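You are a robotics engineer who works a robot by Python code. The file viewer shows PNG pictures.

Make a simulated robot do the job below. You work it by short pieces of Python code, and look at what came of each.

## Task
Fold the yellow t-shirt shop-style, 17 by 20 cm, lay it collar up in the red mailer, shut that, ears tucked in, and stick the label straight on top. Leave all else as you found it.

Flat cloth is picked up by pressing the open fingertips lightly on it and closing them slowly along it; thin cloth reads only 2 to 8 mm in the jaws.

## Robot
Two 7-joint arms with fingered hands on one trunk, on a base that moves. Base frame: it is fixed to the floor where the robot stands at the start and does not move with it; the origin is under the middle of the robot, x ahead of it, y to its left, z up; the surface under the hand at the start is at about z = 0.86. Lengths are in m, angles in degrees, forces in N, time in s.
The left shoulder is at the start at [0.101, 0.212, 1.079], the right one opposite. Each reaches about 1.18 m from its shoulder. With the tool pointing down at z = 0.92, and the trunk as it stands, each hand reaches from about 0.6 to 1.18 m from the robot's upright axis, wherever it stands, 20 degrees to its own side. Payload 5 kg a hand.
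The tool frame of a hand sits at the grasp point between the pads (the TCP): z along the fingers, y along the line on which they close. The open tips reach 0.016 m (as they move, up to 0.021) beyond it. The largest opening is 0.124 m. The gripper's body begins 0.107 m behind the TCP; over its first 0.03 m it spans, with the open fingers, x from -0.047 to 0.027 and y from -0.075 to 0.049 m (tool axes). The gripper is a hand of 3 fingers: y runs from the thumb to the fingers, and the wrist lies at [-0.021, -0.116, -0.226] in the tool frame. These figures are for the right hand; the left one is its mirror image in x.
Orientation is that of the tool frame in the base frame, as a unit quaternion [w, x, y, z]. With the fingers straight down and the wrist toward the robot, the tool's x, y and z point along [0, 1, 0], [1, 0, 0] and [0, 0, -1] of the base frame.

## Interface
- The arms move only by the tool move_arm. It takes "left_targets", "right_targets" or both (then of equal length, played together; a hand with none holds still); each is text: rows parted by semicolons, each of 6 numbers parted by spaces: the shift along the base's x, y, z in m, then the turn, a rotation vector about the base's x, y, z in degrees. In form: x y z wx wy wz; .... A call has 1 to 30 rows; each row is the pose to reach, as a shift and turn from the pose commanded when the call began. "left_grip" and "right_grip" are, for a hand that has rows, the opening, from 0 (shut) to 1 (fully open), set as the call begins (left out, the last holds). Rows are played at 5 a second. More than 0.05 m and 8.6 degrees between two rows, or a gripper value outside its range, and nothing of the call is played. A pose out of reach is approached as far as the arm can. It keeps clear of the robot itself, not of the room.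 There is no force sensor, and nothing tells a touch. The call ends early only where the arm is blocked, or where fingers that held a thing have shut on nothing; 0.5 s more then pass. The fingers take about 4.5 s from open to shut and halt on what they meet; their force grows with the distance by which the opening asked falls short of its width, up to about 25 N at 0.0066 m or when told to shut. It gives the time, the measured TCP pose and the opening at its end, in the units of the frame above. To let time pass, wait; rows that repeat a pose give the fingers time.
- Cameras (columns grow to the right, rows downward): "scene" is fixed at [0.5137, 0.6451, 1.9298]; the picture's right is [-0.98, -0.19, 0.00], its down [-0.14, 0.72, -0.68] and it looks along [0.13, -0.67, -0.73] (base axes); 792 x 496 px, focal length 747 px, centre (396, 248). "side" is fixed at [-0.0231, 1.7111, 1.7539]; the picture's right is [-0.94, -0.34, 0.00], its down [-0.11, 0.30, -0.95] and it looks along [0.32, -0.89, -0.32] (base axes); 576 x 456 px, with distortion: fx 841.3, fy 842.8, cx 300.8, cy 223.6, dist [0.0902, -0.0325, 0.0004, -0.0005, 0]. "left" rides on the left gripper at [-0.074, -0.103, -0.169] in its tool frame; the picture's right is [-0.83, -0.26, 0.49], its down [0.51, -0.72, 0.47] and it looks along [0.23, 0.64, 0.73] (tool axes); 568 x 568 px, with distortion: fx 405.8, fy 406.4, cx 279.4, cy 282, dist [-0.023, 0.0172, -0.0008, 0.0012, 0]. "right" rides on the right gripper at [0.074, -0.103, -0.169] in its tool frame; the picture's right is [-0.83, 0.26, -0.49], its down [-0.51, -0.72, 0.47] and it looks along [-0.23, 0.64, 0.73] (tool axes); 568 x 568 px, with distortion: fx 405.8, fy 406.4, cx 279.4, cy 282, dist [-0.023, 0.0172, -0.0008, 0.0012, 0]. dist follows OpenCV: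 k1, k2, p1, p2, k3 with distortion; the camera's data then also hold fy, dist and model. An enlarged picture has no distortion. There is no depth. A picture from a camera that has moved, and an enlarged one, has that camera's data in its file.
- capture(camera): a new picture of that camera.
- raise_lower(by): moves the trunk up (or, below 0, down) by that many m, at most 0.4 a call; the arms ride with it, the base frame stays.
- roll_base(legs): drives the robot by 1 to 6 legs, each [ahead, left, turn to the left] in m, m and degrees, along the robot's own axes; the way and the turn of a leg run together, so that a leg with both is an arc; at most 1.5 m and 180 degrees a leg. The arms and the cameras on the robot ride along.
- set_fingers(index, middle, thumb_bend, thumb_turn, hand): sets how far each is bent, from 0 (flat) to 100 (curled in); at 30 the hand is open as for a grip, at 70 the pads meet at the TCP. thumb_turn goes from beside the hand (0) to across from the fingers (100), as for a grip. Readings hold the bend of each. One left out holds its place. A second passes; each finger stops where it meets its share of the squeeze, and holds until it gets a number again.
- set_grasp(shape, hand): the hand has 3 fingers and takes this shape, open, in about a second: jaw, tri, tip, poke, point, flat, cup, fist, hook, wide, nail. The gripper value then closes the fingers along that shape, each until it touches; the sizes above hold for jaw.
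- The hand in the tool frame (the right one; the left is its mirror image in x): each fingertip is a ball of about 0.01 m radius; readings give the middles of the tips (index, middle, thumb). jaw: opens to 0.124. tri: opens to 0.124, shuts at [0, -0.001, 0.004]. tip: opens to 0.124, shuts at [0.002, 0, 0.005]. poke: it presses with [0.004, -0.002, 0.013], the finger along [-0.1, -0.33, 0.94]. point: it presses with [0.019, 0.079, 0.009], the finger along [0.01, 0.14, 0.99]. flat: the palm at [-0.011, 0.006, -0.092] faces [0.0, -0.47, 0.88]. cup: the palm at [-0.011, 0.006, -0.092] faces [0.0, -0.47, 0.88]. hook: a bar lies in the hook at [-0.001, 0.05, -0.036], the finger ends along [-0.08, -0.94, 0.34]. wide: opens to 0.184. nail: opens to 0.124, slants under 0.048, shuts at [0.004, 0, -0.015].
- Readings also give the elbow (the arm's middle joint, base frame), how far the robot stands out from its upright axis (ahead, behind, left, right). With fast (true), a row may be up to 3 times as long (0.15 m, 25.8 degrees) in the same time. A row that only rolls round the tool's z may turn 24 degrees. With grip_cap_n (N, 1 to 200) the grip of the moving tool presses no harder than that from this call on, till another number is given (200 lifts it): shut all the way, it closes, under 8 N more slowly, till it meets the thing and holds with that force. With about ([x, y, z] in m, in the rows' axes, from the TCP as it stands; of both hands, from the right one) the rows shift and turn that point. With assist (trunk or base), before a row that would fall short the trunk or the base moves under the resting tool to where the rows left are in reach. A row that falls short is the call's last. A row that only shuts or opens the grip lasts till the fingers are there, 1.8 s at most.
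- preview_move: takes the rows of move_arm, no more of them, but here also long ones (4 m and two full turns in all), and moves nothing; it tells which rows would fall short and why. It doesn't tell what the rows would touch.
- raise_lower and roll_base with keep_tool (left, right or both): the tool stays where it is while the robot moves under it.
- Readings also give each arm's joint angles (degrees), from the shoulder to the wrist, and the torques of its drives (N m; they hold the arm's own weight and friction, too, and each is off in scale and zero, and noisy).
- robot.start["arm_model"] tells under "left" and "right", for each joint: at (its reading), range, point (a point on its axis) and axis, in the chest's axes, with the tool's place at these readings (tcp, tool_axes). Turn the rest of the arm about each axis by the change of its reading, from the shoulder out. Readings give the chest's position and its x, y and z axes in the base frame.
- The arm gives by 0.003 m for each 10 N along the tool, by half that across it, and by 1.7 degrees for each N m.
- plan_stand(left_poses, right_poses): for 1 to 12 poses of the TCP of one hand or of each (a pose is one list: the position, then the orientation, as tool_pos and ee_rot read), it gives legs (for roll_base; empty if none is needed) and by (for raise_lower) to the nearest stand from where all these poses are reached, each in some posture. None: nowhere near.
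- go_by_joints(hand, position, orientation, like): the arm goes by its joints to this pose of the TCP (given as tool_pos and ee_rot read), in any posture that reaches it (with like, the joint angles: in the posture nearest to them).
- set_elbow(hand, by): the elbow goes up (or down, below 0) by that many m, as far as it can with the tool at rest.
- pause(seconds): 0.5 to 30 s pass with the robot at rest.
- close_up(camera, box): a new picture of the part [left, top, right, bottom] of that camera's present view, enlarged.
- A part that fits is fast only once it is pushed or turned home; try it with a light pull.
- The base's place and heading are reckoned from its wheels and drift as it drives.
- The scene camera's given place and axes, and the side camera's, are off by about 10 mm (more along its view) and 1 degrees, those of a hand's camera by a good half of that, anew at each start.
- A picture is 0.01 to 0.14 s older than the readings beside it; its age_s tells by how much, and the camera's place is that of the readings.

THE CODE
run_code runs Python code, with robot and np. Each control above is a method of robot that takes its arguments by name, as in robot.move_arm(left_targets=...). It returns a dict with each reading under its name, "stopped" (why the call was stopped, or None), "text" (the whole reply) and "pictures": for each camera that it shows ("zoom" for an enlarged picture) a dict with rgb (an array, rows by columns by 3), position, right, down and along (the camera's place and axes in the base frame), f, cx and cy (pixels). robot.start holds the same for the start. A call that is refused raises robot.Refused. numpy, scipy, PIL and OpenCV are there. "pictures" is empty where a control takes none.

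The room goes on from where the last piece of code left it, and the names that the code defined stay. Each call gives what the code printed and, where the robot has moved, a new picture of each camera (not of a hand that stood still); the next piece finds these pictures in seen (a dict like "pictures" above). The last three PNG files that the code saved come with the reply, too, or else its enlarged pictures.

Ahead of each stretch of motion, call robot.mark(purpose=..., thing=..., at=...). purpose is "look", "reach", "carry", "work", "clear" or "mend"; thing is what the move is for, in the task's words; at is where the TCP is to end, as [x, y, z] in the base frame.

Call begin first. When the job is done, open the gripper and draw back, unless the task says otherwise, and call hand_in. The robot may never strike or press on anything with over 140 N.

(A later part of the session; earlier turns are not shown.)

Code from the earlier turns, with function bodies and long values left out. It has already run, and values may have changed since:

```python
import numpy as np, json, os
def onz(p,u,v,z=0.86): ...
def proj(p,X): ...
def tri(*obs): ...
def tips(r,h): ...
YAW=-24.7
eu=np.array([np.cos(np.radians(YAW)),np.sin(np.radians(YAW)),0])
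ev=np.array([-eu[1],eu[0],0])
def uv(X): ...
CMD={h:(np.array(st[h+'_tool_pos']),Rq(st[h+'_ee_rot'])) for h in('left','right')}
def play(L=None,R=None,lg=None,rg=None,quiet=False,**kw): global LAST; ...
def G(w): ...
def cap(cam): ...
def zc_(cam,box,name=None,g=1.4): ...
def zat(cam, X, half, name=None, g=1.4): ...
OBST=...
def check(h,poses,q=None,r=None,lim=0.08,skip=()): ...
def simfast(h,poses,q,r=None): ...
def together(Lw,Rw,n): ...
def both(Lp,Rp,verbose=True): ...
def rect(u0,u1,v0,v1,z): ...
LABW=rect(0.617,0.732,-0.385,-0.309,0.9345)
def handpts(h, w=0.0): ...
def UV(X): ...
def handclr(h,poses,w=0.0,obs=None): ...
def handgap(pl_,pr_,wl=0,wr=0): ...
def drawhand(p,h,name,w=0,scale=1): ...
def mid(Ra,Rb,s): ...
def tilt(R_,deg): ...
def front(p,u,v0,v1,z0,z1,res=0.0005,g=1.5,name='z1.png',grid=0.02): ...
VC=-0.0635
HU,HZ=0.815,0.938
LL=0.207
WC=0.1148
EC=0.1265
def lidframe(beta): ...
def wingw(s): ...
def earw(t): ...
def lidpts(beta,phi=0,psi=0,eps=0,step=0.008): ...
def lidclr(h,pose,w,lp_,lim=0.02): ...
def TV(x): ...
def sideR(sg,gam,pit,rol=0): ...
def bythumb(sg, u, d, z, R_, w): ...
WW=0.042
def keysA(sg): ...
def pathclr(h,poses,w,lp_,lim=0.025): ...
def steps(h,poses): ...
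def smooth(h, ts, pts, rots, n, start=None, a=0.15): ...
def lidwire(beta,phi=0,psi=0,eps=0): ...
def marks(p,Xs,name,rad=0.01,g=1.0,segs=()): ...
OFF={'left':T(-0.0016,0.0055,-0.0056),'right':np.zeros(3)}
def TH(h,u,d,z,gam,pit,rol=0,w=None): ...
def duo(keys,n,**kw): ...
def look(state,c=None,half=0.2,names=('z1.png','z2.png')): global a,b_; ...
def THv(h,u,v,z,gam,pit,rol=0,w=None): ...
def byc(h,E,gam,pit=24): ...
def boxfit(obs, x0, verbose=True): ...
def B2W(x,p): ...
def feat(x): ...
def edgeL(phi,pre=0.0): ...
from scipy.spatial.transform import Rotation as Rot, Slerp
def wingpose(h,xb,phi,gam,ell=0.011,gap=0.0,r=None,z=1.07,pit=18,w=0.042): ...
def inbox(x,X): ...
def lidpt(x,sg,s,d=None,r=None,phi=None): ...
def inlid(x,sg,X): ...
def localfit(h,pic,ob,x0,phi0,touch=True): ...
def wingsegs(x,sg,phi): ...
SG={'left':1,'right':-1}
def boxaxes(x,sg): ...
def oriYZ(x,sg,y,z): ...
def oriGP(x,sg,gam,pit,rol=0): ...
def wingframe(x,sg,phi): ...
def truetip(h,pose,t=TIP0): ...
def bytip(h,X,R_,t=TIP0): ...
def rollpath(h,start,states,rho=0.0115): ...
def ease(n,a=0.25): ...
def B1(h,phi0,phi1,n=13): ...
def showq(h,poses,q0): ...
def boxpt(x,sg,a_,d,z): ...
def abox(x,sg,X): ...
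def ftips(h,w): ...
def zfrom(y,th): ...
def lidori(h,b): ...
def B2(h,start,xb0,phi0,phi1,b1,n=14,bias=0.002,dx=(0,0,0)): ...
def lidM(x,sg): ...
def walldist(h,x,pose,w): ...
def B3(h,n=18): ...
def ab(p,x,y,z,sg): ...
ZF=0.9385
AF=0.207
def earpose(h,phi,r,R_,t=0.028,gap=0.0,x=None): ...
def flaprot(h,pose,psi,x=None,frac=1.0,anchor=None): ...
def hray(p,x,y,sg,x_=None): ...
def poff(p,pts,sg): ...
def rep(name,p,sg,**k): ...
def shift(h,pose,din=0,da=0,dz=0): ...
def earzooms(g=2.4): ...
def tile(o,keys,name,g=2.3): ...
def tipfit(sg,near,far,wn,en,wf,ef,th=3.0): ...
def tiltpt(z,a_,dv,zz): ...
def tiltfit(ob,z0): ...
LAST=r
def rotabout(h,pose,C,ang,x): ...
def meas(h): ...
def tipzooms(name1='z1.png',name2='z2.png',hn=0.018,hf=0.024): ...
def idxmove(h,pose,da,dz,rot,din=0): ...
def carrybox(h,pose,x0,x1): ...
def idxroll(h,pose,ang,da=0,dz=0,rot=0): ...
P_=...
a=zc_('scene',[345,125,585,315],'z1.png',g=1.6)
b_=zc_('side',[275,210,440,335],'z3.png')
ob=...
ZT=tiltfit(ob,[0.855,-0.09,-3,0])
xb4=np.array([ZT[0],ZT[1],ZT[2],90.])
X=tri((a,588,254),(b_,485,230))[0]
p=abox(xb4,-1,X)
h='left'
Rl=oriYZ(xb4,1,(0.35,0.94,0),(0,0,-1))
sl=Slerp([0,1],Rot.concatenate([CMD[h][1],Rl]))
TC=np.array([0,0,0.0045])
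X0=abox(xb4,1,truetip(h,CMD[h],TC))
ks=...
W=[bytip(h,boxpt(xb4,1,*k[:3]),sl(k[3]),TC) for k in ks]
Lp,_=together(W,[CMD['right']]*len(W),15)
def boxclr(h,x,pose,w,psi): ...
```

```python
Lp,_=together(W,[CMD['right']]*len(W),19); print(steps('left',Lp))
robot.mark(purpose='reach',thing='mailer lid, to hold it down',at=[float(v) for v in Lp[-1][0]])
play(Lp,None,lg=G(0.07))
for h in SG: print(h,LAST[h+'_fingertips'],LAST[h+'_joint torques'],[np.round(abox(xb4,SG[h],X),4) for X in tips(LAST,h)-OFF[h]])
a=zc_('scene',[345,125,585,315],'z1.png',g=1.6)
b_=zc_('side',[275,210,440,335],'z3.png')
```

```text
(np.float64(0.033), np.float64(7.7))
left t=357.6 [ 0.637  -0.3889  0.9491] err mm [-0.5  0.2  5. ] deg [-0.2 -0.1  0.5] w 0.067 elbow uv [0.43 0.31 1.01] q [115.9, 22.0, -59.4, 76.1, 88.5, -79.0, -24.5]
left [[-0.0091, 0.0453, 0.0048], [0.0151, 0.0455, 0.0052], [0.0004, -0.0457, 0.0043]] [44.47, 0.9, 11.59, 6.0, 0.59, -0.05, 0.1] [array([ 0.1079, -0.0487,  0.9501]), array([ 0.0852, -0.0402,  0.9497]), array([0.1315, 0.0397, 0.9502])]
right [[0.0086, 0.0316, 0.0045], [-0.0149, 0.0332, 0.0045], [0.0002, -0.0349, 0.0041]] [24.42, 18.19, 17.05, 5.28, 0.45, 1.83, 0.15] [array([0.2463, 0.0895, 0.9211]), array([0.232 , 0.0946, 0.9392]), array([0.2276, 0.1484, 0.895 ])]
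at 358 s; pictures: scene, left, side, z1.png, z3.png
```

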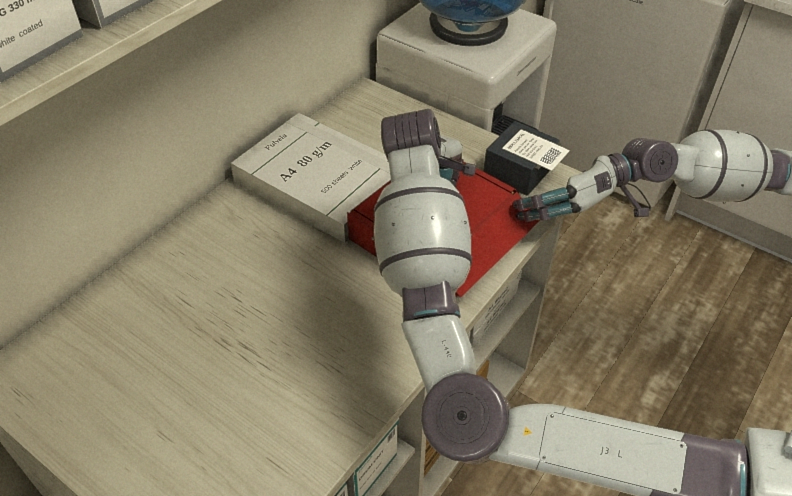

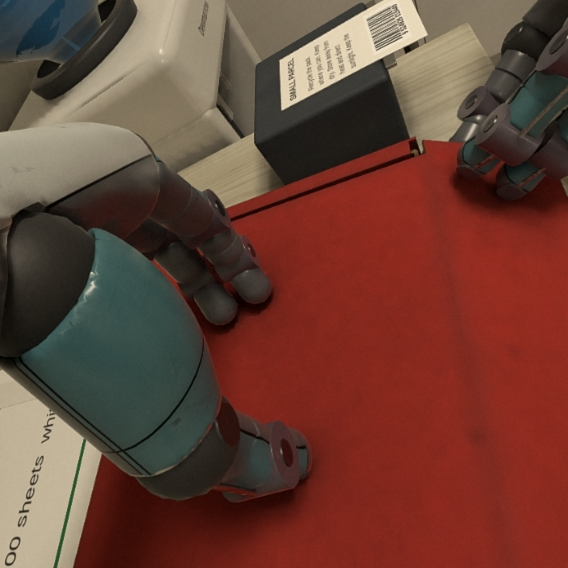

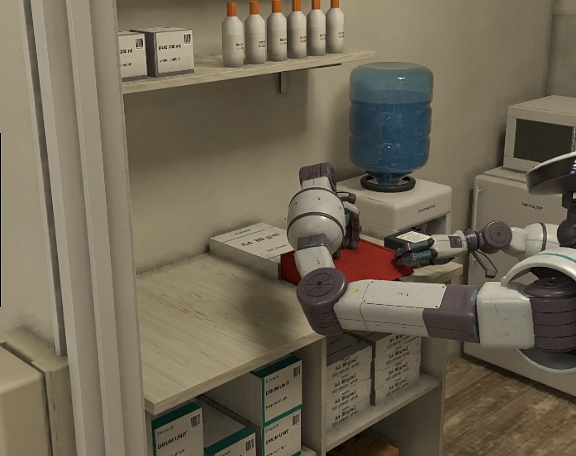

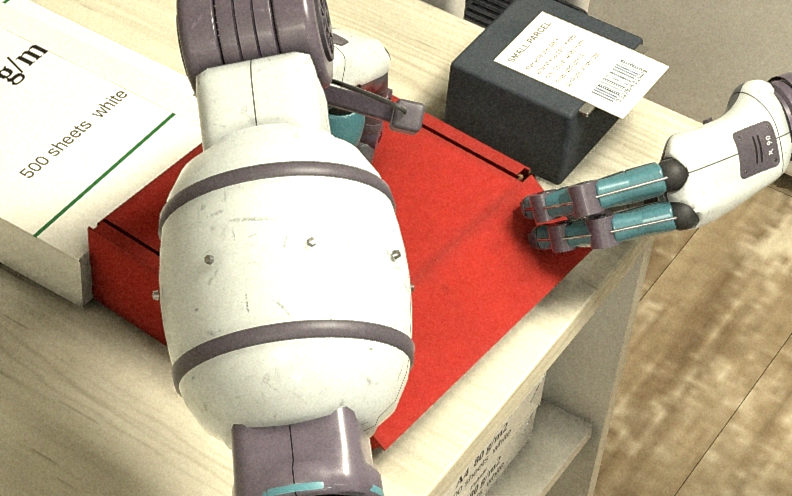

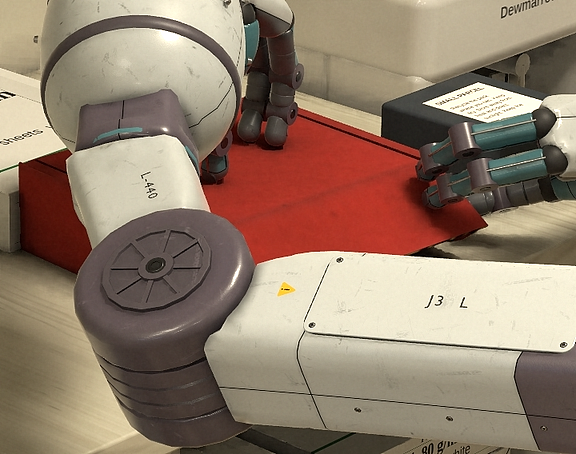

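```python
xbT=np.array([0.812,-0.0635,0.3,90.]); n=9; E_=ease(n)[1:]
Lp=[shift('left',carrybox('left',CMD['left'],xb4,xb4+(xbT-xb4)*t),dz=-0.001) for t in E_]
Rp=[shift('right',carrybox('right',CMD['right'],xb4,xb4+(xbT-xb4)*t),da=0.001*min(1,t*8)) for t in E_]
both(Lp,Rp)
robot.mark(purpose='mend',thing='mailer, back to its place',at=[float(v) for v in Lp[-1][0]])
play(Lp,Rp)
a=zc_('scene',[345,125,585,315],'z1.png',g=1.6)
b_=zc_('side',[275,210,440,335],'z3.png')
```

```text
left q [114.  29. -59.  88.  86. -78. -15.] err 0.000 margin 36 (J6) {'lid': (0.02, 'fore'), 'box': (-0.009, 'tip'), 'lid2': (0.02, 'fore')}
right q [ 64.  62. -30. 125. 111. -25. -87.] err 0.000 margin 19 (J4) {'box': (-0.01, 'tip'), 'disp': (0.047, 'thumb'), 'label': (0.045, 'thumb')}
gap (0.109, 'finger', 'tip') clear 0.02 every row is in reach
left t=359.9 [ 0.6065 -0.3467  0.9489] err mm [ 0.4 -0.1  5.8] deg [-0.  -0.5  0.3] w 0.0634 elbow uv [0.4  0.36 1.  ] q [114.3, 28.7, -59.7, 88.4, 86.5, -77.6, -14.3]
right t=359.9 [ 0.4441 -0.4087  0.914 ] err mm [-1.  -0.2  0.9] deg [ 0.  -0.2 -0.6] w 0.0482 elbow uv [ 0.12 -0.68  0.88] q [63.9, 62.3, -29.6, 125.1, 109.6, -23.9, -86.2]
at 360 s; pictures: scene, right, left, side, z1.png, z3.png
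```

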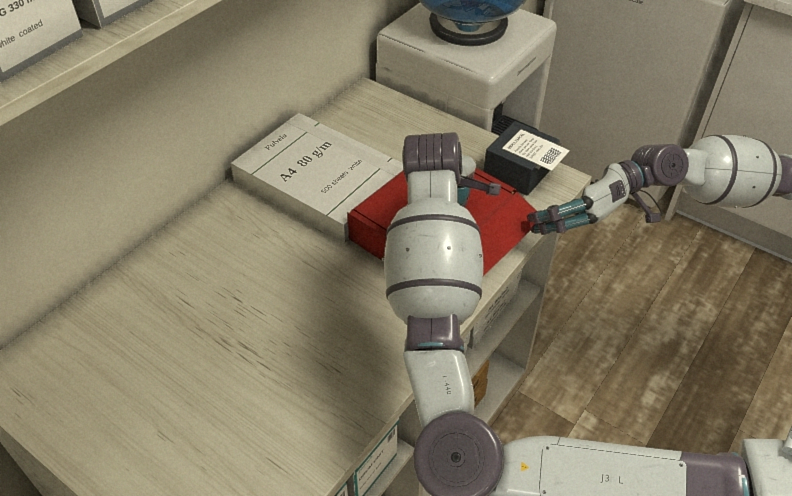

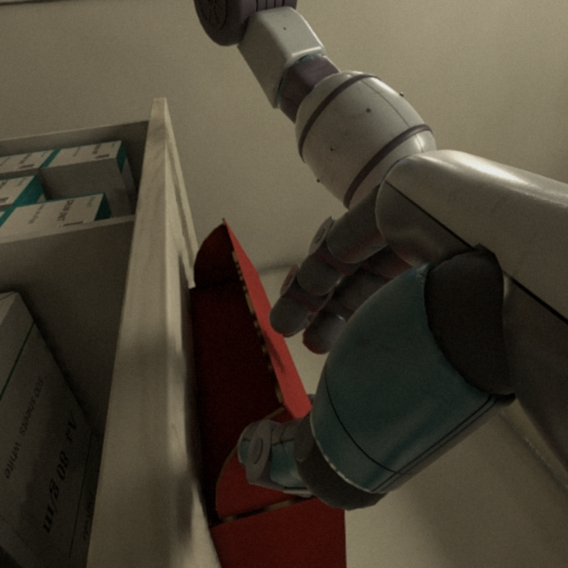

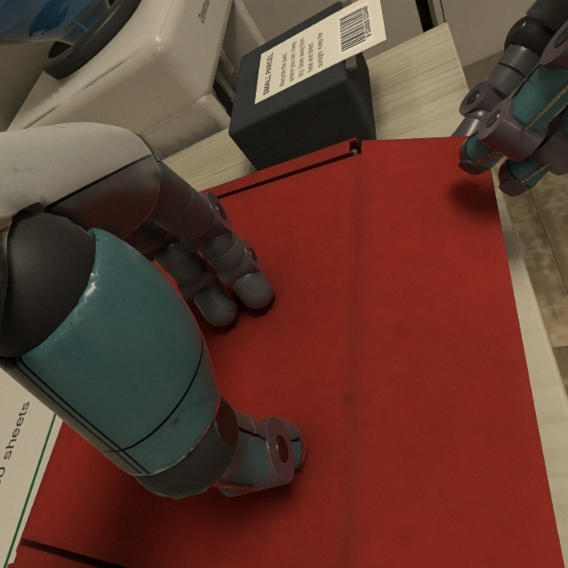

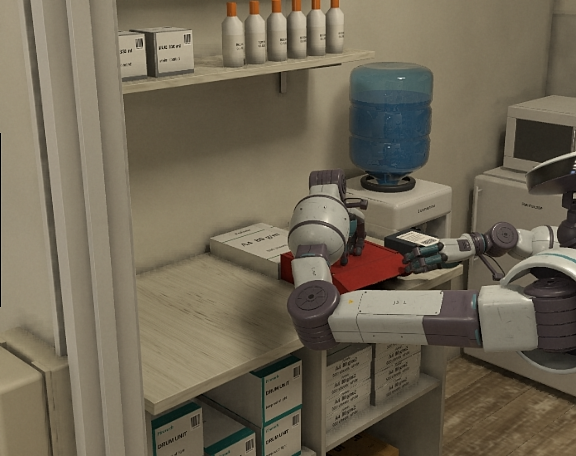

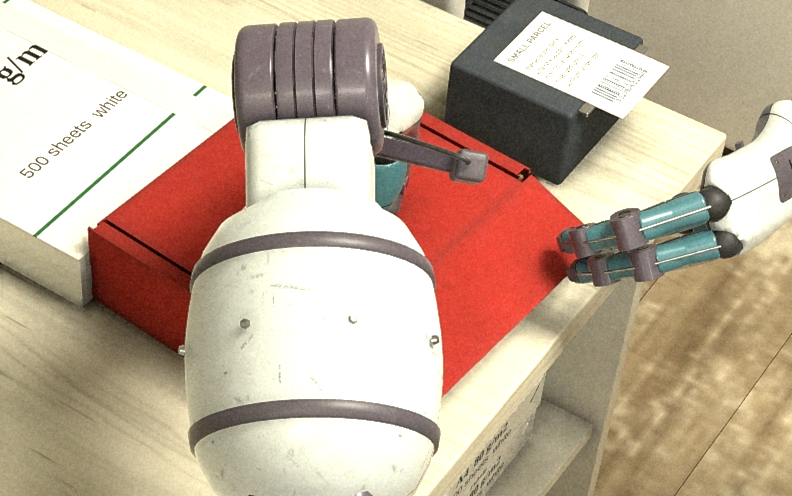

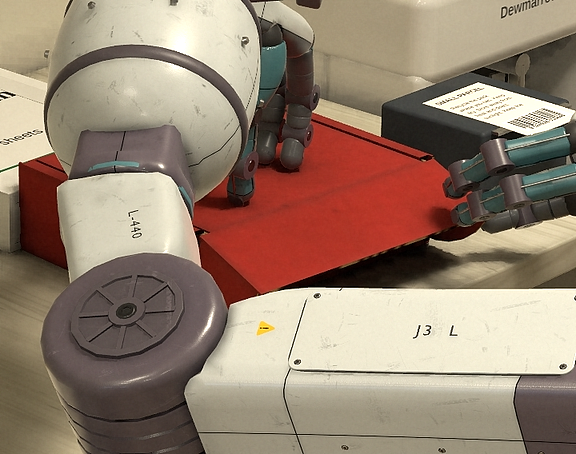

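```python
for h in SG: print(h,LAST[h+'_fingertips'],[np.round(abox(xb4,SG[h],X),4) for X in tips(LAST,h)-OFF[h]])
X=tri((a,523,175),(b_,427,157))[0]; print('lid corner',np.round(abox(xb4,-1,X),4))
pl_=seen['left']; p=abox(xb4,-1,np.ravel(onz(pl_,490,138,0.904))); print('flap corner',np.round(p,4))
h='right'; ft_=ftips(h,0.047); Rp_=oriYZ(xb4,-1,(-0.05,1,0.06),(0.55,0.08,-0.83)); sl=Slerp([0,1],Rot.concatenate([CMD[h][1],Rp_]))
def flappt(psi,t,n,d):
    c,s=np.cos(np.radians(psi)),np.sin(np.radians(psi)); return boxpt(xb4,-1,AF+t*c+n*s,d,ZF-t*s+n*c)
X0=abox(xb4,-1,truetip(h,CMD[h],ft_[1])); print(X0)
W=[bytip(h,boxpt(xb4,-1,X0[0]-0.004,X0[1]-0.012,X0[2]+0.006),sl(0.45),ft_[1]),bytip(h,flappt(25,0.040,0.021,0.03),sl(0.92),ft_[1])]
W+=[bytip(h,flappt(ps,t,n,0.022),Rp_,ft_[1]) for ps,t,n in [(36,0.041,0.0105),(54,0.044,0.0105),(72,0.047,0.0105),(90,0.0485,0.0075)]]
_,Rp=together([CMD['left']]*len(W),W,17)
print(steps(h,Rp)); check(h,Rp,skip=('lid','lid2','box'))
print([boxclr(h,xb4,p,0.047,28)[2:] for p in Rp[:9]]); print(boxclr(h,xb4,Rp[-1],0.047,90),[np.round(abox(xb4,-1,truetip(h,Rp[-1],t)),4) for t in ft_])
print(min(handgap(CMD['left'],p,0.07,0.047) for p in Rp))
```

```text
left [[-0.0097, 0.0417, 0.0047], [0.0161, 0.0441, 0.0044], [0.0021, -0.0403, 0.0025]] [array([ 0.1534, -0.0231,  0.9497]), array([ 0.1292, -0.014 ,  0.9502]), array([0.1784, 0.0559, 0.952 ])]
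right [[0.0077, 0.0333, 0.0039], [-0.0149, 0.0332, 0.0045], [-0.0009, -0.035, 0.0039]] [array([0.2873, 0.0784, 0.9227]), array([0.2725, 0.0832, 0.9391]), array([0.2628, 0.1369, 0.8958])]
lid corner [0.204  0.1243 0.9363]
flap corner [0.2801 0.1353 0.904 ]
[0.2714 0.0817 0.9388]
(np.float64(0.019), np.float64(6.7))
right q [ 97.  50. -54. 118.  72. -59. -37.] err 0.000 margin 16 (J4) {'table': (0.036, 'finger'), 'label': (0.075, 'thumb')}
[(-0.003, 24), (-0.003, 24), (-0.005, 24), (-0.002, 24), (0.001, 24), (0.003, 24), (-0.002, 24), (-0.009, 24), (-0.01, 0)]
(-0.003, 12, -0.004, 12) [array([0.2341, 0.0222, 0.877 ]), array([0.2145, 0.022 , 0.89  ]), array([0.2247, 0.09  , 0.8784])]
0.054
at 360 s; pictures: none, as the robot has not moved
```

```python
W=[bytip(h,boxpt(xb4,-1,X0[0]+0.012,X0[1]+0.001,X0[2]+0.010),sl(0.42),ft_[1]),bytip(h,flappt(25,0.048,0.034,0.052),sl(0.85),ft_[1]),bytip(h,flappt(27,0.040,0.016,0.026),Rp_,ft_[1])]
W+=[bytip(h,flappt(ps,t,n,0.022),Rp_,ft_[1]) for ps,t,n in [(42,0.042,0.0105),(58,0.0445,0.0105),(74,0.047,0.0105),(90,0.0485,0.0075)]]
_,Rp=together([CMD['left']]*len(W),W,20)
print(steps(h,Rp)); check(h,Rp,skip=('lid','lid2','box'))
print([boxclr(h,xb4,p,0.047,28)[2:] for p in Rp[:10]])
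print([np.round(abox(xb4,-1,truetip(h,p,ft_[2])),3).tolist() for p in Rp[:8]])
Q=np.array(simfast(h,Rp,np.array(LAST['right_joint angles'],float))); print(np.round(Q[::3]).astype(int))
Lp=[shift('left',CMD['left'],dz=-0.0015*min(1,k/6)) for k in range(1,21)]
both(Lp,Rp)
```

```text
(np.float64(0.016), np.float64(6.1))
right q [ 97.  49. -53. 118.  72. -59. -37.] err 0.000 margin 14 (J4) {'table': (0.036, 'finger'), 'label': (0.076, 'thumb')}
[(-0.002, 24), (0.003, 24), (0.009, 24), (0.013, 24), (0.012, 24), (0.013, 24), (0.01, 24), (0.004, 24), (-0.002, 24), (-0.009, 24)]
[[0.266, 0.137, 0.897], [0.273, 0.141, 0.903], [0.281, 0.144, 0.911], [0.284, 0.144, 0.919], [0.28, 0.134, 0.926], [0.274, 0.122, 0.931], [0.268, 0.11, 0.931], [0.263, 0.099, 0.927]]
[[ 65  63 -31 125 108 -24 -84]
 [ 83  67 -43 129  86 -36 -51]
 [ 97  55 -49 125  76 -59 -35]
 [ 99  51 -52 123  73 -62 -33]
 [ 97  50 -52 122  72 -61 -34]
 [ 97  50 -53 121  72 -60 -35]
 [ 97  49 -53 118  72 -59 -37]]
left q [114.  29. -60.  88.  87. -77. -15.] err 0.000 margin 37 (J6) {'box': (-0.01, 'tip')}
right q [ 97.  49. -53. 118.  72. -59. -37.] err 0.000 margin 14 (J4) {'box': (-0.014, 'finger')}
gap (0.047, 'tip', 'finger') clear 0.066 every row is in reach
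at 360 s; pictures: scene, side
```

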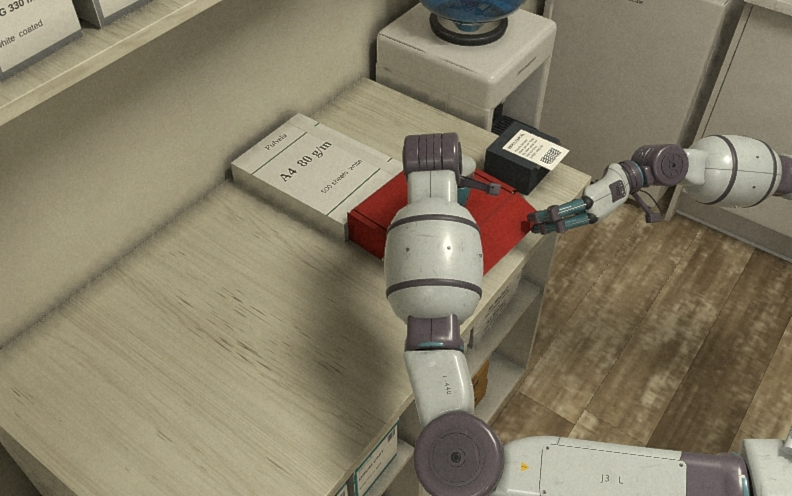

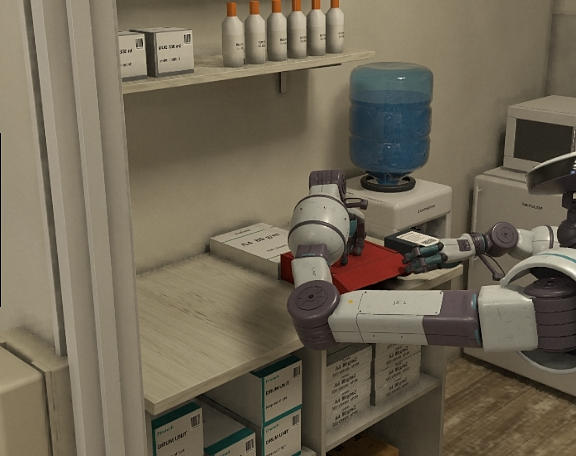

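```python
W2=W[:5]+[bytip(h,flappt(71,0.0465,0.0105,0.022),Rp_,ft_[1])]
_,Rp=together([CMD['left']]*len(W2),W2,17); Lp=[shift('left',CMD['left'],dz=-0.0015*min(1,k/6)) for k in range(1,18)]
print(steps('right',Rp))
robot.mark(purpose='work',thing='mailer flap and ears',at=[float(v) for v in Rp[-1][0]])
play(Lp,Rp)
a=zc_('scene',[345,125,585,315],'z1.png',g=1.6)
b_=zc_('side',[275,210,440,335],'z3.png')
```

```text
(np.float64(0.015), np.float64(6.1))
left t=363.9 [ 0.6053 -0.3454  0.949 ] err mm [-0.8  1.2  7.4] deg [-0.1 -0.5  0.5] w 0.0667 elbow uv [0.4  0.36 1.  ] q [114.4, 28.7, -59.7, 88.5, 86.4, -77.6, -14.0]
right t=363.9 [ 0.4918 -0.3731  0.8985] err mm [-4.5  3.9  7. ] deg [ 0.  -0.7  0.3] w 0.0449 elbow uv [ 0.28 -0.61  0.93] q [96.0, 50.0, -51.2, 121.6, 71.6, -60.8, -35.2]
at 364 s; pictures: scene, right, left, side, z1.png, z3.png
```

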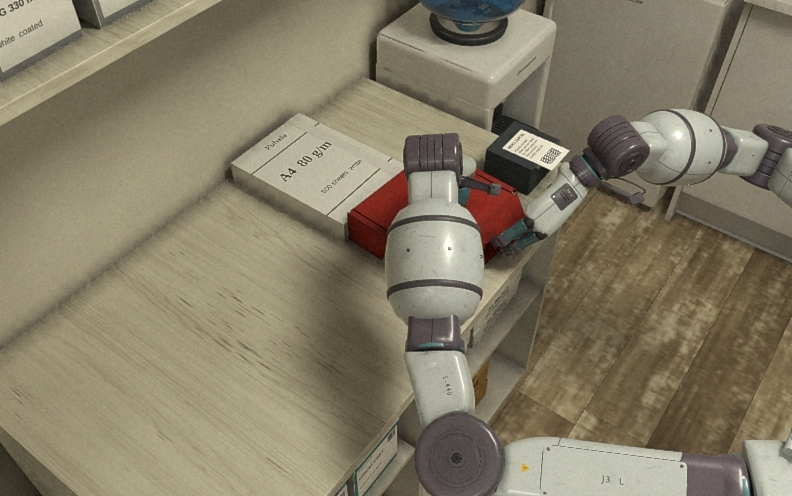

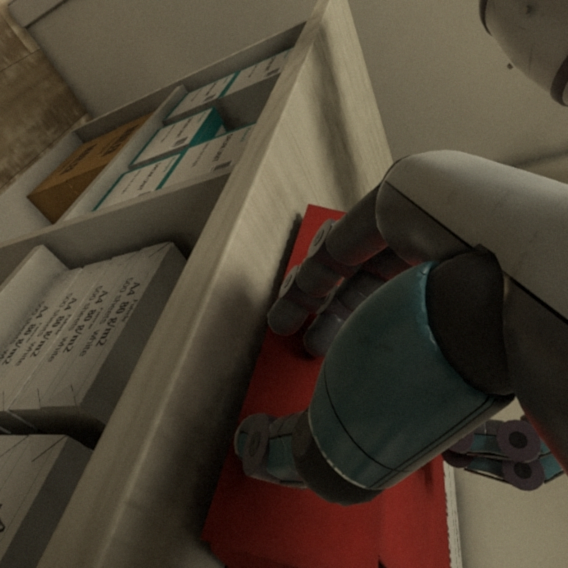

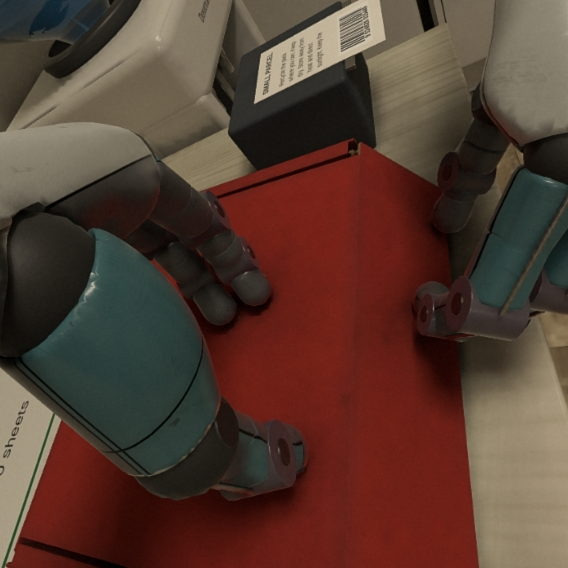

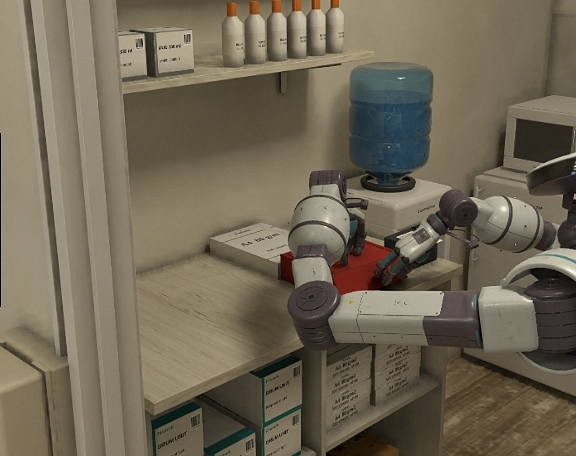

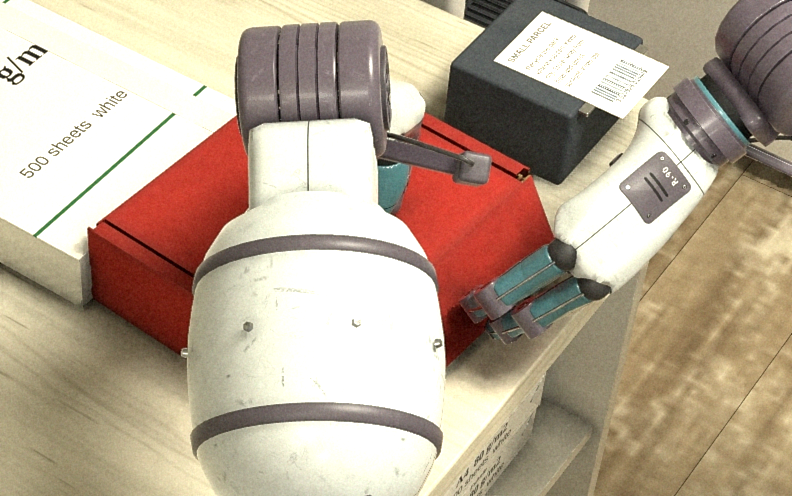

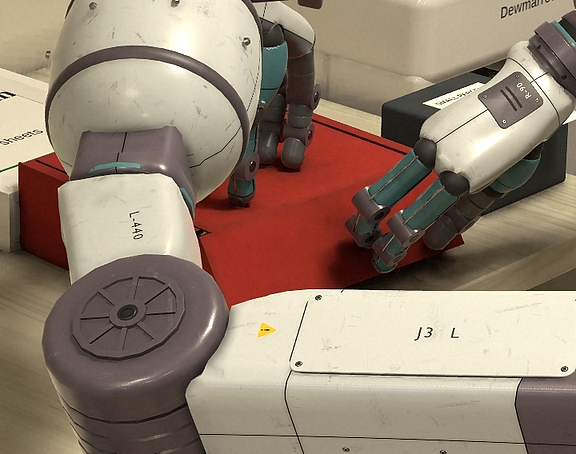

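```python
for h in SG: print(h,LAST[h+'_fingertips'],LAST[h+'_joint torques'],[np.round(abox(xb4,SG[h],X),4) for X in tips(LAST,h)-OFF[h]])
pl_,pr_=seen['left'],seen['right']
X=tri((b_,464,244),(pr_,201,538)); print(X); p=abox(xb4,-1,X[0]); print('flap corner',np.round(p,4),'psi',np.degrees(np.arctan2(ZF-p[2],p[0]-AF)))
z1=zc_('right',[170,448,290,568],'z1.png',g=2.6)
z2=zc_('left',[310,110,430,230],'z2.png',g=2.2)
z3=zat('scene',boxpt(xb4,-1,0.21,0.126,0.925),0.045,'z3.png',g=1.8)
```

```text
left [[-0.0077, 0.0431, 0.0047], [0.0155, 0.0456, 0.0036], [0.001, -0.0431, 0.003]] [40.01, 1.69, 10.53, 5.03, 1.17, -0.21, 0.19] [array([ 0.1525, -0.0229,  0.9499]), array([ 0.1306, -0.015 ,  0.9512]), array([0.1825, 0.0584, 0.9515])]
right [[0.0081, 0.0327, 0.0055], [-0.0154, 0.031, 0.0041], [0.0021, -0.0328, 0.0042]] [26.56, 9.55, 13.34, -3.27, -1.53, 0.08, -0.02] [array([0.2573, 0.0223, 0.8916]), array([0.2385, 0.0239, 0.9058]), array([0.2494, 0.0876, 0.8917])]
(array([ 0.4639, -0.4469,  0.8697]), [0.0001, 0.0001])
flap corner [0.24   0.1332 0.8697] psi 64.3832751204801
at 364 s; pictures: z1.png, z2.png, z3.png
```

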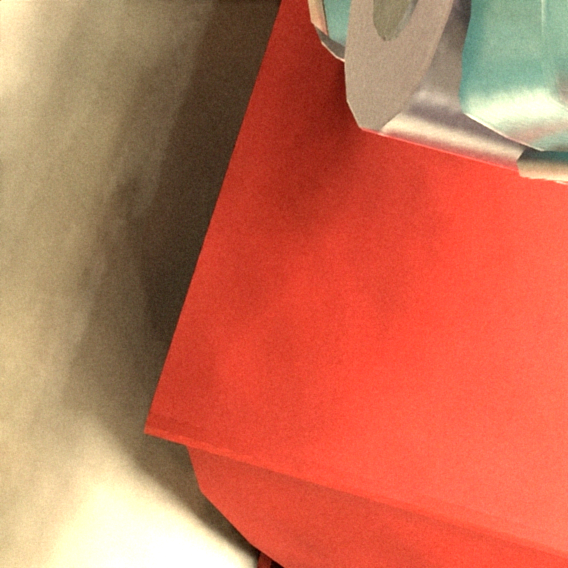

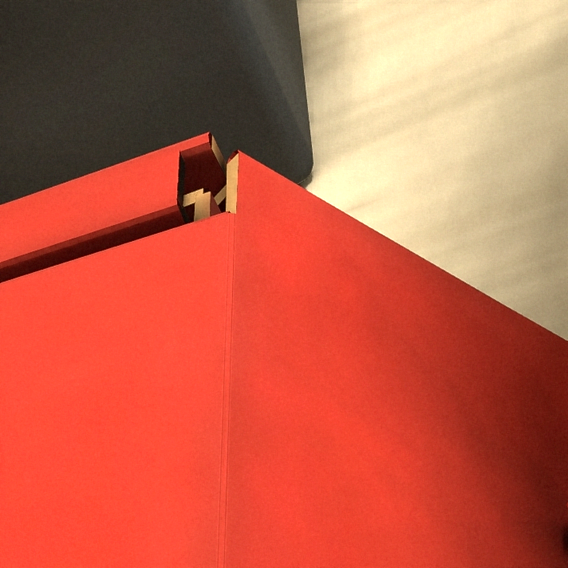

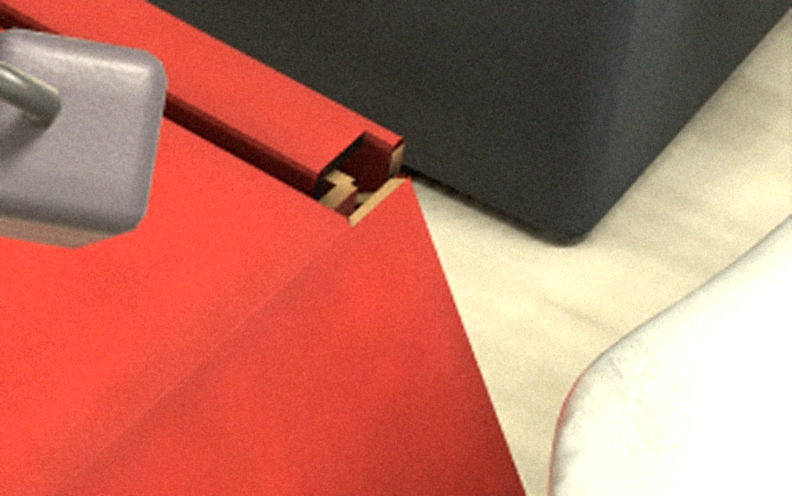

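```python
W3=[bytip(h,flappt(ps,t,n,0.022),Rp_,ft_[1]) for h in ['right'] for ps,t,n in [(80,0.048,0.0095),(90,0.049,0.008)]]
_,Rp=together([CMD['left']]*2,W3,7); Lp=[shift('left',CMD['left'],dz=-0.002*min(1,k/2)) for k in range(1,8)]
play(Lp,Rp)
for h in SG: print(h,LAST[h+'_fingertips'],LAST[h+'_joint torques'],[np.round(abox(xb4,SG[h],X),4) for X in tips(LAST,h)-OFF[h]])
a=zc_('scene',[345,125,585,315],'z1.png',g=1.6)
b_=zc_('side',[275,210,440,335],'z3.png')
```

```text
left t=365.8 [ 0.6058 -0.3458  0.949 ] err mm [-0.3  0.8  9.4] deg [-0.1 -0.5  0.5] w 0.0667 elbow uv [0.4  0.36 1.  ] q [114.3, 28.7, -59.7, 88.4, 86.3, -77.5, -14.1]
right t=365.8 [ 0.5069 -0.3824  0.8875] err mm [-4.3  2.9  4.4] deg [ 0.  -0.2  0.3] w 0.0459 elbow uv [ 0.28 -0.61  0.93] q [96.1, 49.2, -52.3, 118.6, 72.2, -59.9, -37.4]
left [[-0.0077, 0.0431, 0.0047], [0.0155, 0.0456, 0.0036], [0.001, -0.0431, 0.003]] [38.35, 0.5, 8.82, 4.28, 0.99, -0.5, -0.02] [array([ 0.1519, -0.023 ,  0.9499]), array([ 0.13  , -0.0151,  0.9512]), array([0.1818, 0.0583, 0.9515])]
right [[0.0081, 0.0327, 0.0055], [-0.0151, 0.0341, 0.0046], [-0.0005, -0.0332, 0.0036]] [32.48, 6.63, 17.06, -1.37, -1.71, 1.86, -0.06] [array([0.2396, 0.023 , 0.8805]), array([0.2209, 0.0214, 0.8942]), array([0.2299, 0.0887, 0.8827])]
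at 366 s; pictures: scene, right, side, z1.png, z3.png
```

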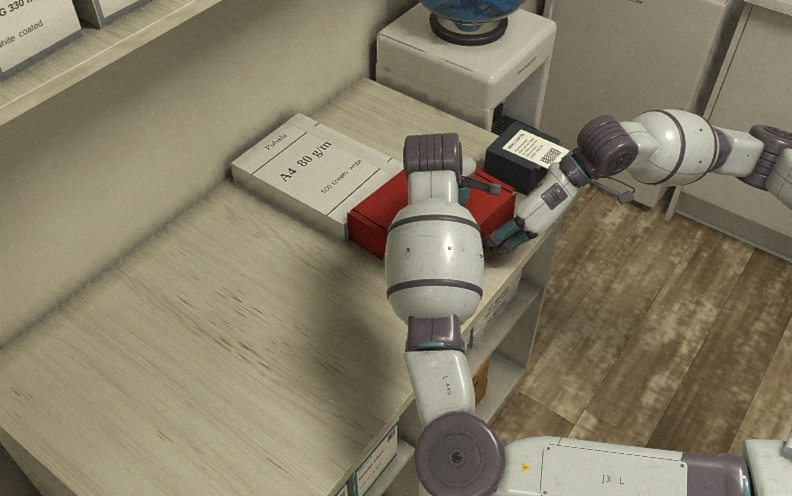

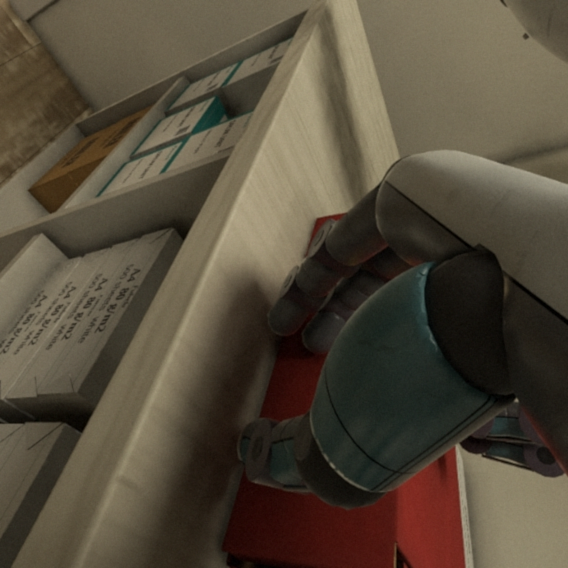

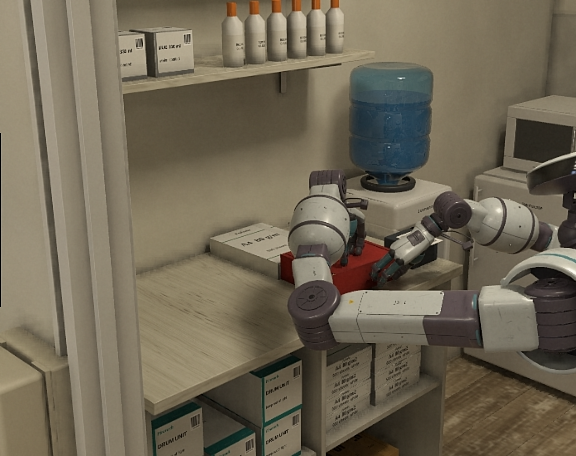

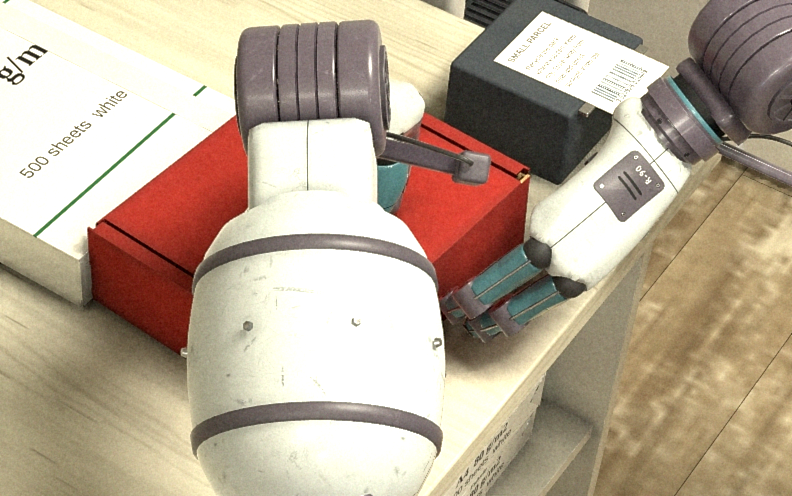

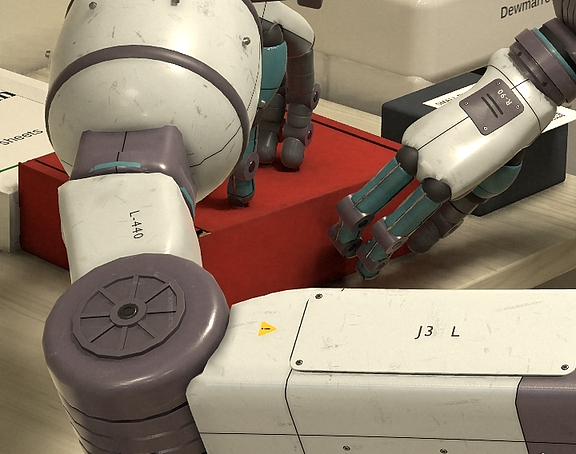

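```python
z1=zc_('right',[200,478,410,568],'z1.png',g=2.8)
z2=zc_('left',[310,110,430,230],'z2.png',g=2.2)
z3=zat('scene',boxpt(xb4,-1,0.21,0.126,0.905),0.055,'z3.png',g=1.9)
pr_=seen['right']
for nm,P in [('flap bottom 90',boxpt(xb4,-1,0.2095,0.1287,0.864)),('flap top',boxpt(xb4,-1,0.2095,0.1287,0.937))]: print(nm,np.round(proj(pr_,P)))
```

```text
flap bottom 90 [[230. 537.]]
flap top [[396. 561.]]
at 366 s; pictures: z1.png, z2.png, z3.png
```

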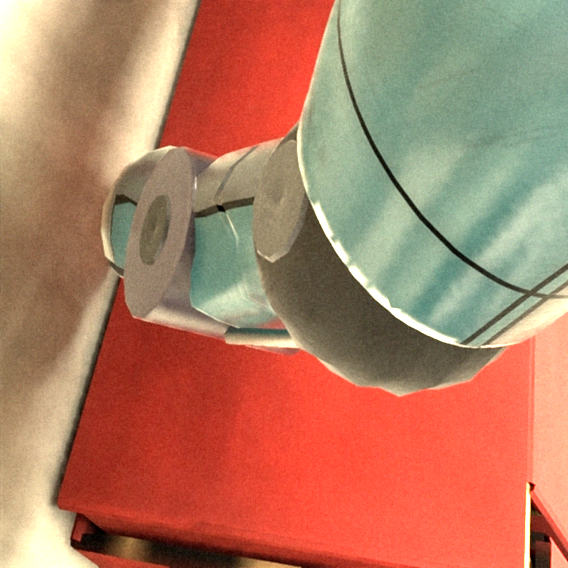

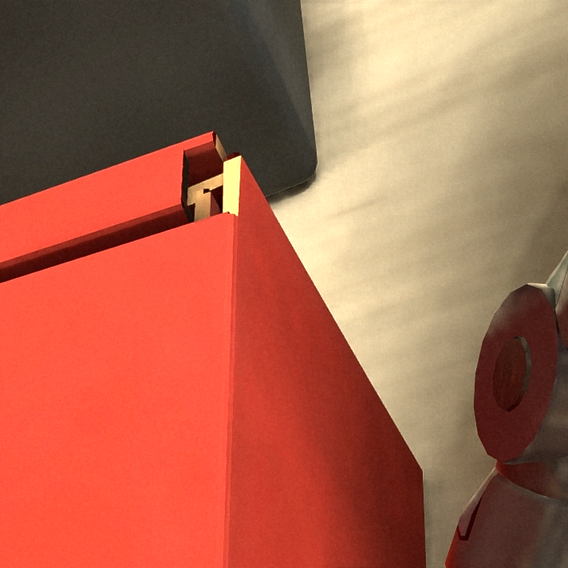

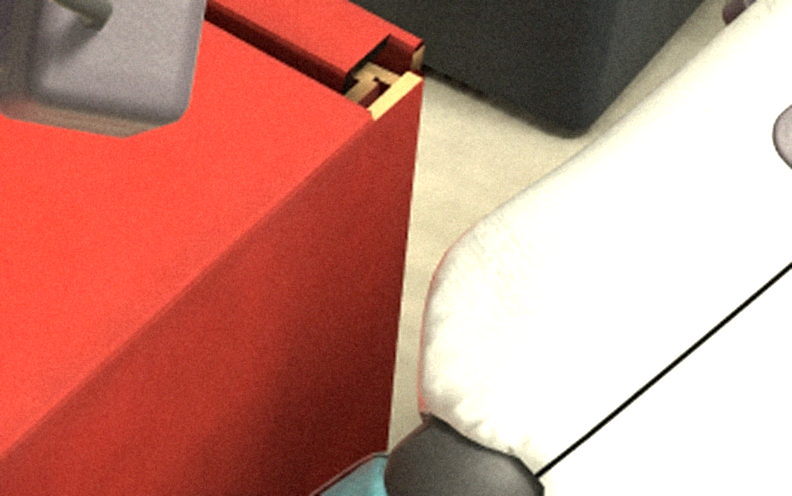

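```python
Pt=abox(xb4,-1,tri((z3,422,76),(z2,241,157))[0]); Pb=abox(xb4,-1,tri((z3,388,450),(z2,424,470))[0]); Pw=abox(xb4,-1,tri((z3,423,43),(z2,215,132))[0])
print(np.round(Pt,4),np.round(Pb,4),np.round(Pw,4),'psi',np.degrees(np.arctan2(Pt[2]-Pb[2],Pb[0]-Pt[0])))
for nm,x,y,z in [('top',422,76,0.937),('bot',388,450,0.864),('wall',423,43,0.938)]: print(nm,np.round(abox(xb4,-1,np.ravel(onz(z3,x,y,z))),4))
```

```text
[0.212  0.1197 0.9425] [0.2199 0.1105 0.8843] [0.2088 0.1243 0.9436] psi 82.21512048876741
top [0.2081 0.1261 0.937 ]
bot [0.2098 0.1302 0.864 ]
wall [0.2049 0.1307 0.938 ]
at 366 s; pictures: none, as the robot has not moved
```

```python
for nm,p,x,y,z in [('L top',z2,241,157,0.937),('L bot',z2,424,470,0.864),('L bot',z2,424,470,0.862),('L wall',z2,215,132,0.938),('R bot',z1,58,505,0.864),('R top',z1,524,566,0.937),('R wallbot',z1,73,541,0.862)]: print(nm,np.round(abox(xb4,-1,np.ravel(onz(p,x,y,z))),4))
def ond(p,x,y,d,sg=-1):
    o,dr=hray(p,x,y,sg); t=(d-o[1])/dr[1]; return np.round(o+dr*t,4)
print(ond(z1,58,505,0.1287),ond(z1,75,541,0.1306),ond(z1,330,548,0.1287),ond(z1,110,536,0.1278),ond(z1,330,566,0.1278))
```

```text
L top [0.2107 0.1249 0.937 ]
L bot [0.2146 0.1265 0.864 ]
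L bot [0.2141 0.1282 0.862 ]
L wall [0.2073 0.1302 0.938 ]
R bot [0.2086 0.1278 0.864 ]
R top [0.2065 0.125  0.937 ]
R wallbot [0.1984 0.13   0.862 ]
[0.2125 0.1287 0.8666] [0.2015 0.1306 0.8644] [0.2147 0.1287 0.913 ] [0.1956 0.1278 0.8669] [0.2015 0.1278 0.908 ]
at 366 s; pictures: none, as the robot has not moved
```

```python
p0=CMD['right']
play(None,[shift('right',p0,da=-d,dz=0.001*d/0.0035) for d in [0.0015,0.003,0.0035]])
r=robot.pause(seconds=2.0); LAST=r
print(r['right_tool_pos'],r['right_joint torques'])
z2=zc_('left',[310,110,430,230],'z2.png',g=2.2)
z1=zc_('right',[200,478,410,568],'z1.png',g=2.8)
```

```text
right t=366.9 [ 0.5095 -0.3834  0.8868] err mm [-4.7  3.7  2.7] deg [-0.1  0.   0.5] w 0.0462 elbow uv [ 0.28 -0.61  0.93] q [96.3, 49.0, -52.4, 118.1, 72.4, -60.0, -37.8]
[0.5105, -0.3834, 0.887] [33.37, 8.41, 18.71, -1.38, -2.07, 1.89, -0.15]
at 369 s; pictures: scene, right, side, z2.png, z1.png
```

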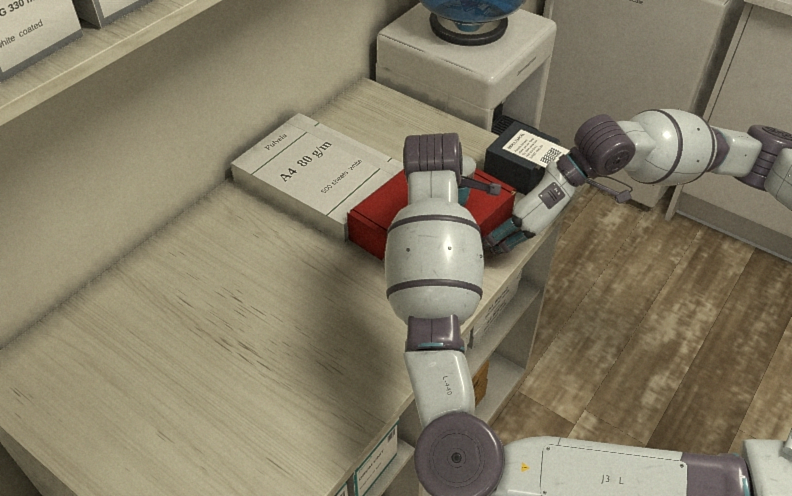

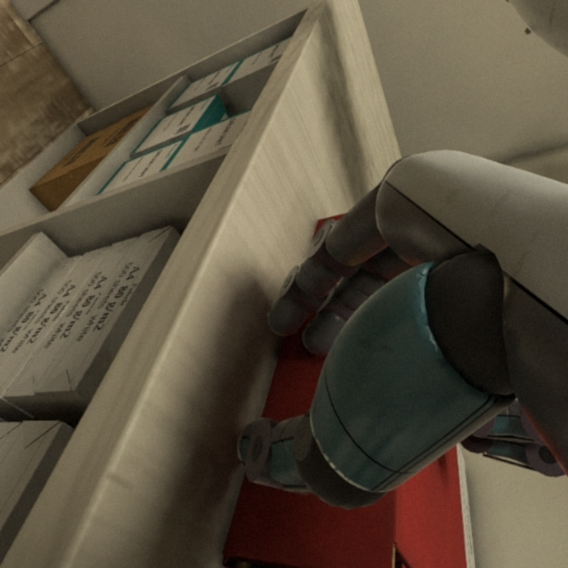

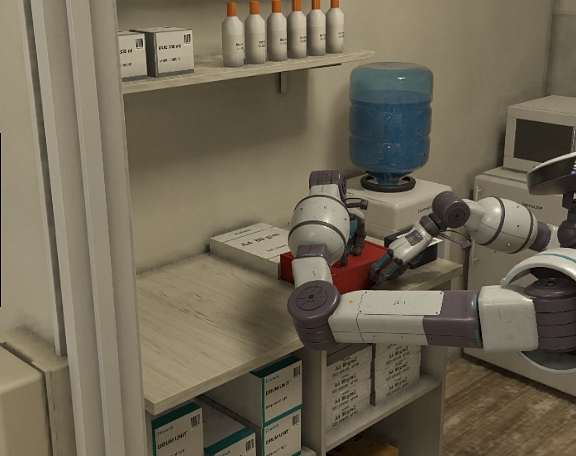

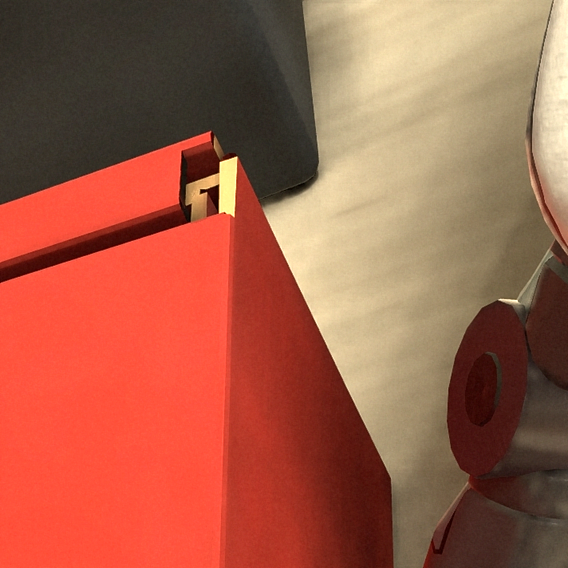

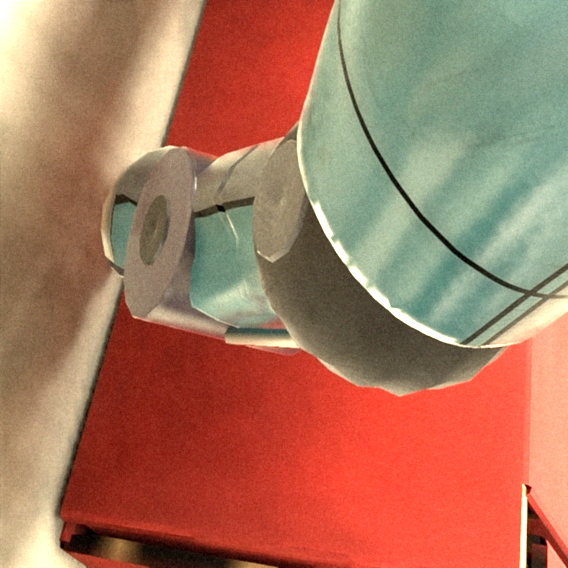

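```python
import inspect
print('YAW',YAW,'eu',eu,'ev',ev,'OFF',OFF,'SG',SG,'WW',WW,'VC',VC,'HZ',HZ,'LL',LL,'WC',WC,'EC',EC,'AF',AF,'ZF',ZF)
print(xb4, LABW)
print(OBST)
p1=zc_('scene',[345,125,585,315],'a.png')
p2=zc_('side',[275,210,440,335],'b.png')
p3=cap('scene')
from PIL import Image
Image.fromarray(p3['rgb']).resize((1584,992)).save('c.png')
```

```text
YAW -24.7 eu [ 0.9085 -0.4179  0.    ] ev [0.4179 0.9085 0.    ] OFF {'left': array([ 0.0008,  0.0057, -0.0056]), 'right': array([0., 0., 0.])} SG {'left': 1, 'right': -1} WW 0.042 VC -0.0635 HZ 0.938 LL 0.207 WC 0.1148 EC 0.1265 AF 0.207 ZF 0.9385
[ 0.8582 -0.099  -4.7024 90.    ] [(array([ 0.3997, -0.6076,  0.9345]), array([ 0.5041, -0.6557,  0.9345])), (array([ 0.5041, -0.6557,  0.9345]), array([ 0.5359, -0.5866,  0.9345])), (array([ 0.5359, -0.5866,  0.9345]), array([ 0.4314, -0.5386,  0.9345])), (array([ 0.4314, -0.5386,  0.9345]), array([ 0.3997, -0.6076,  0.9345]))]
{'lid': ([0.811, -0.26, 0.86], [0.819, 0.132, 1.185]), 'box': ([0.61, -0.197, 0.86], [0.82, 0.068, 0.937]), 'wall': ([0.15, 0.915, 0], [2, 2, 3]), 'back': ([1.21, -2, 0], [2, 2, 3]), 'shelf': ([0.905, -0.45, 1.42], [1.3, 0.8, 1.7]), 'table': ([0.565, -0.425, 0.0], [1.21, 0.71, 0.845]), 'disp': ([0.64, -0.41, 0.86], [0.79, -0.285, 0.936]), 'a4': ([0.87, -0.18, 0.86], [1.18, 0.045, 0.92]), 'cooler': ([0.84, -0.9, 0], [1.2, -0.435, 0.99]), 'lid2': ([0.811, -0.23, 0.86], [0.819, 0.095, 1.217]), 'bot1': ([0.86, -0.66, 1.0], [1.14, -0.52, 1.5]), 'bot2': ([0.895, -0.7, 1.0], [1.1, -0.485, 1.5]), 'bot3': ([0.93, -0.73, 1], [1.06, -0.455, 1.5]), 'label': ([0.612, -0.39, 0.92], [0.735, -0.305, 0.937])}
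at 369 s; pictures: a.png, b.png, c.png
```

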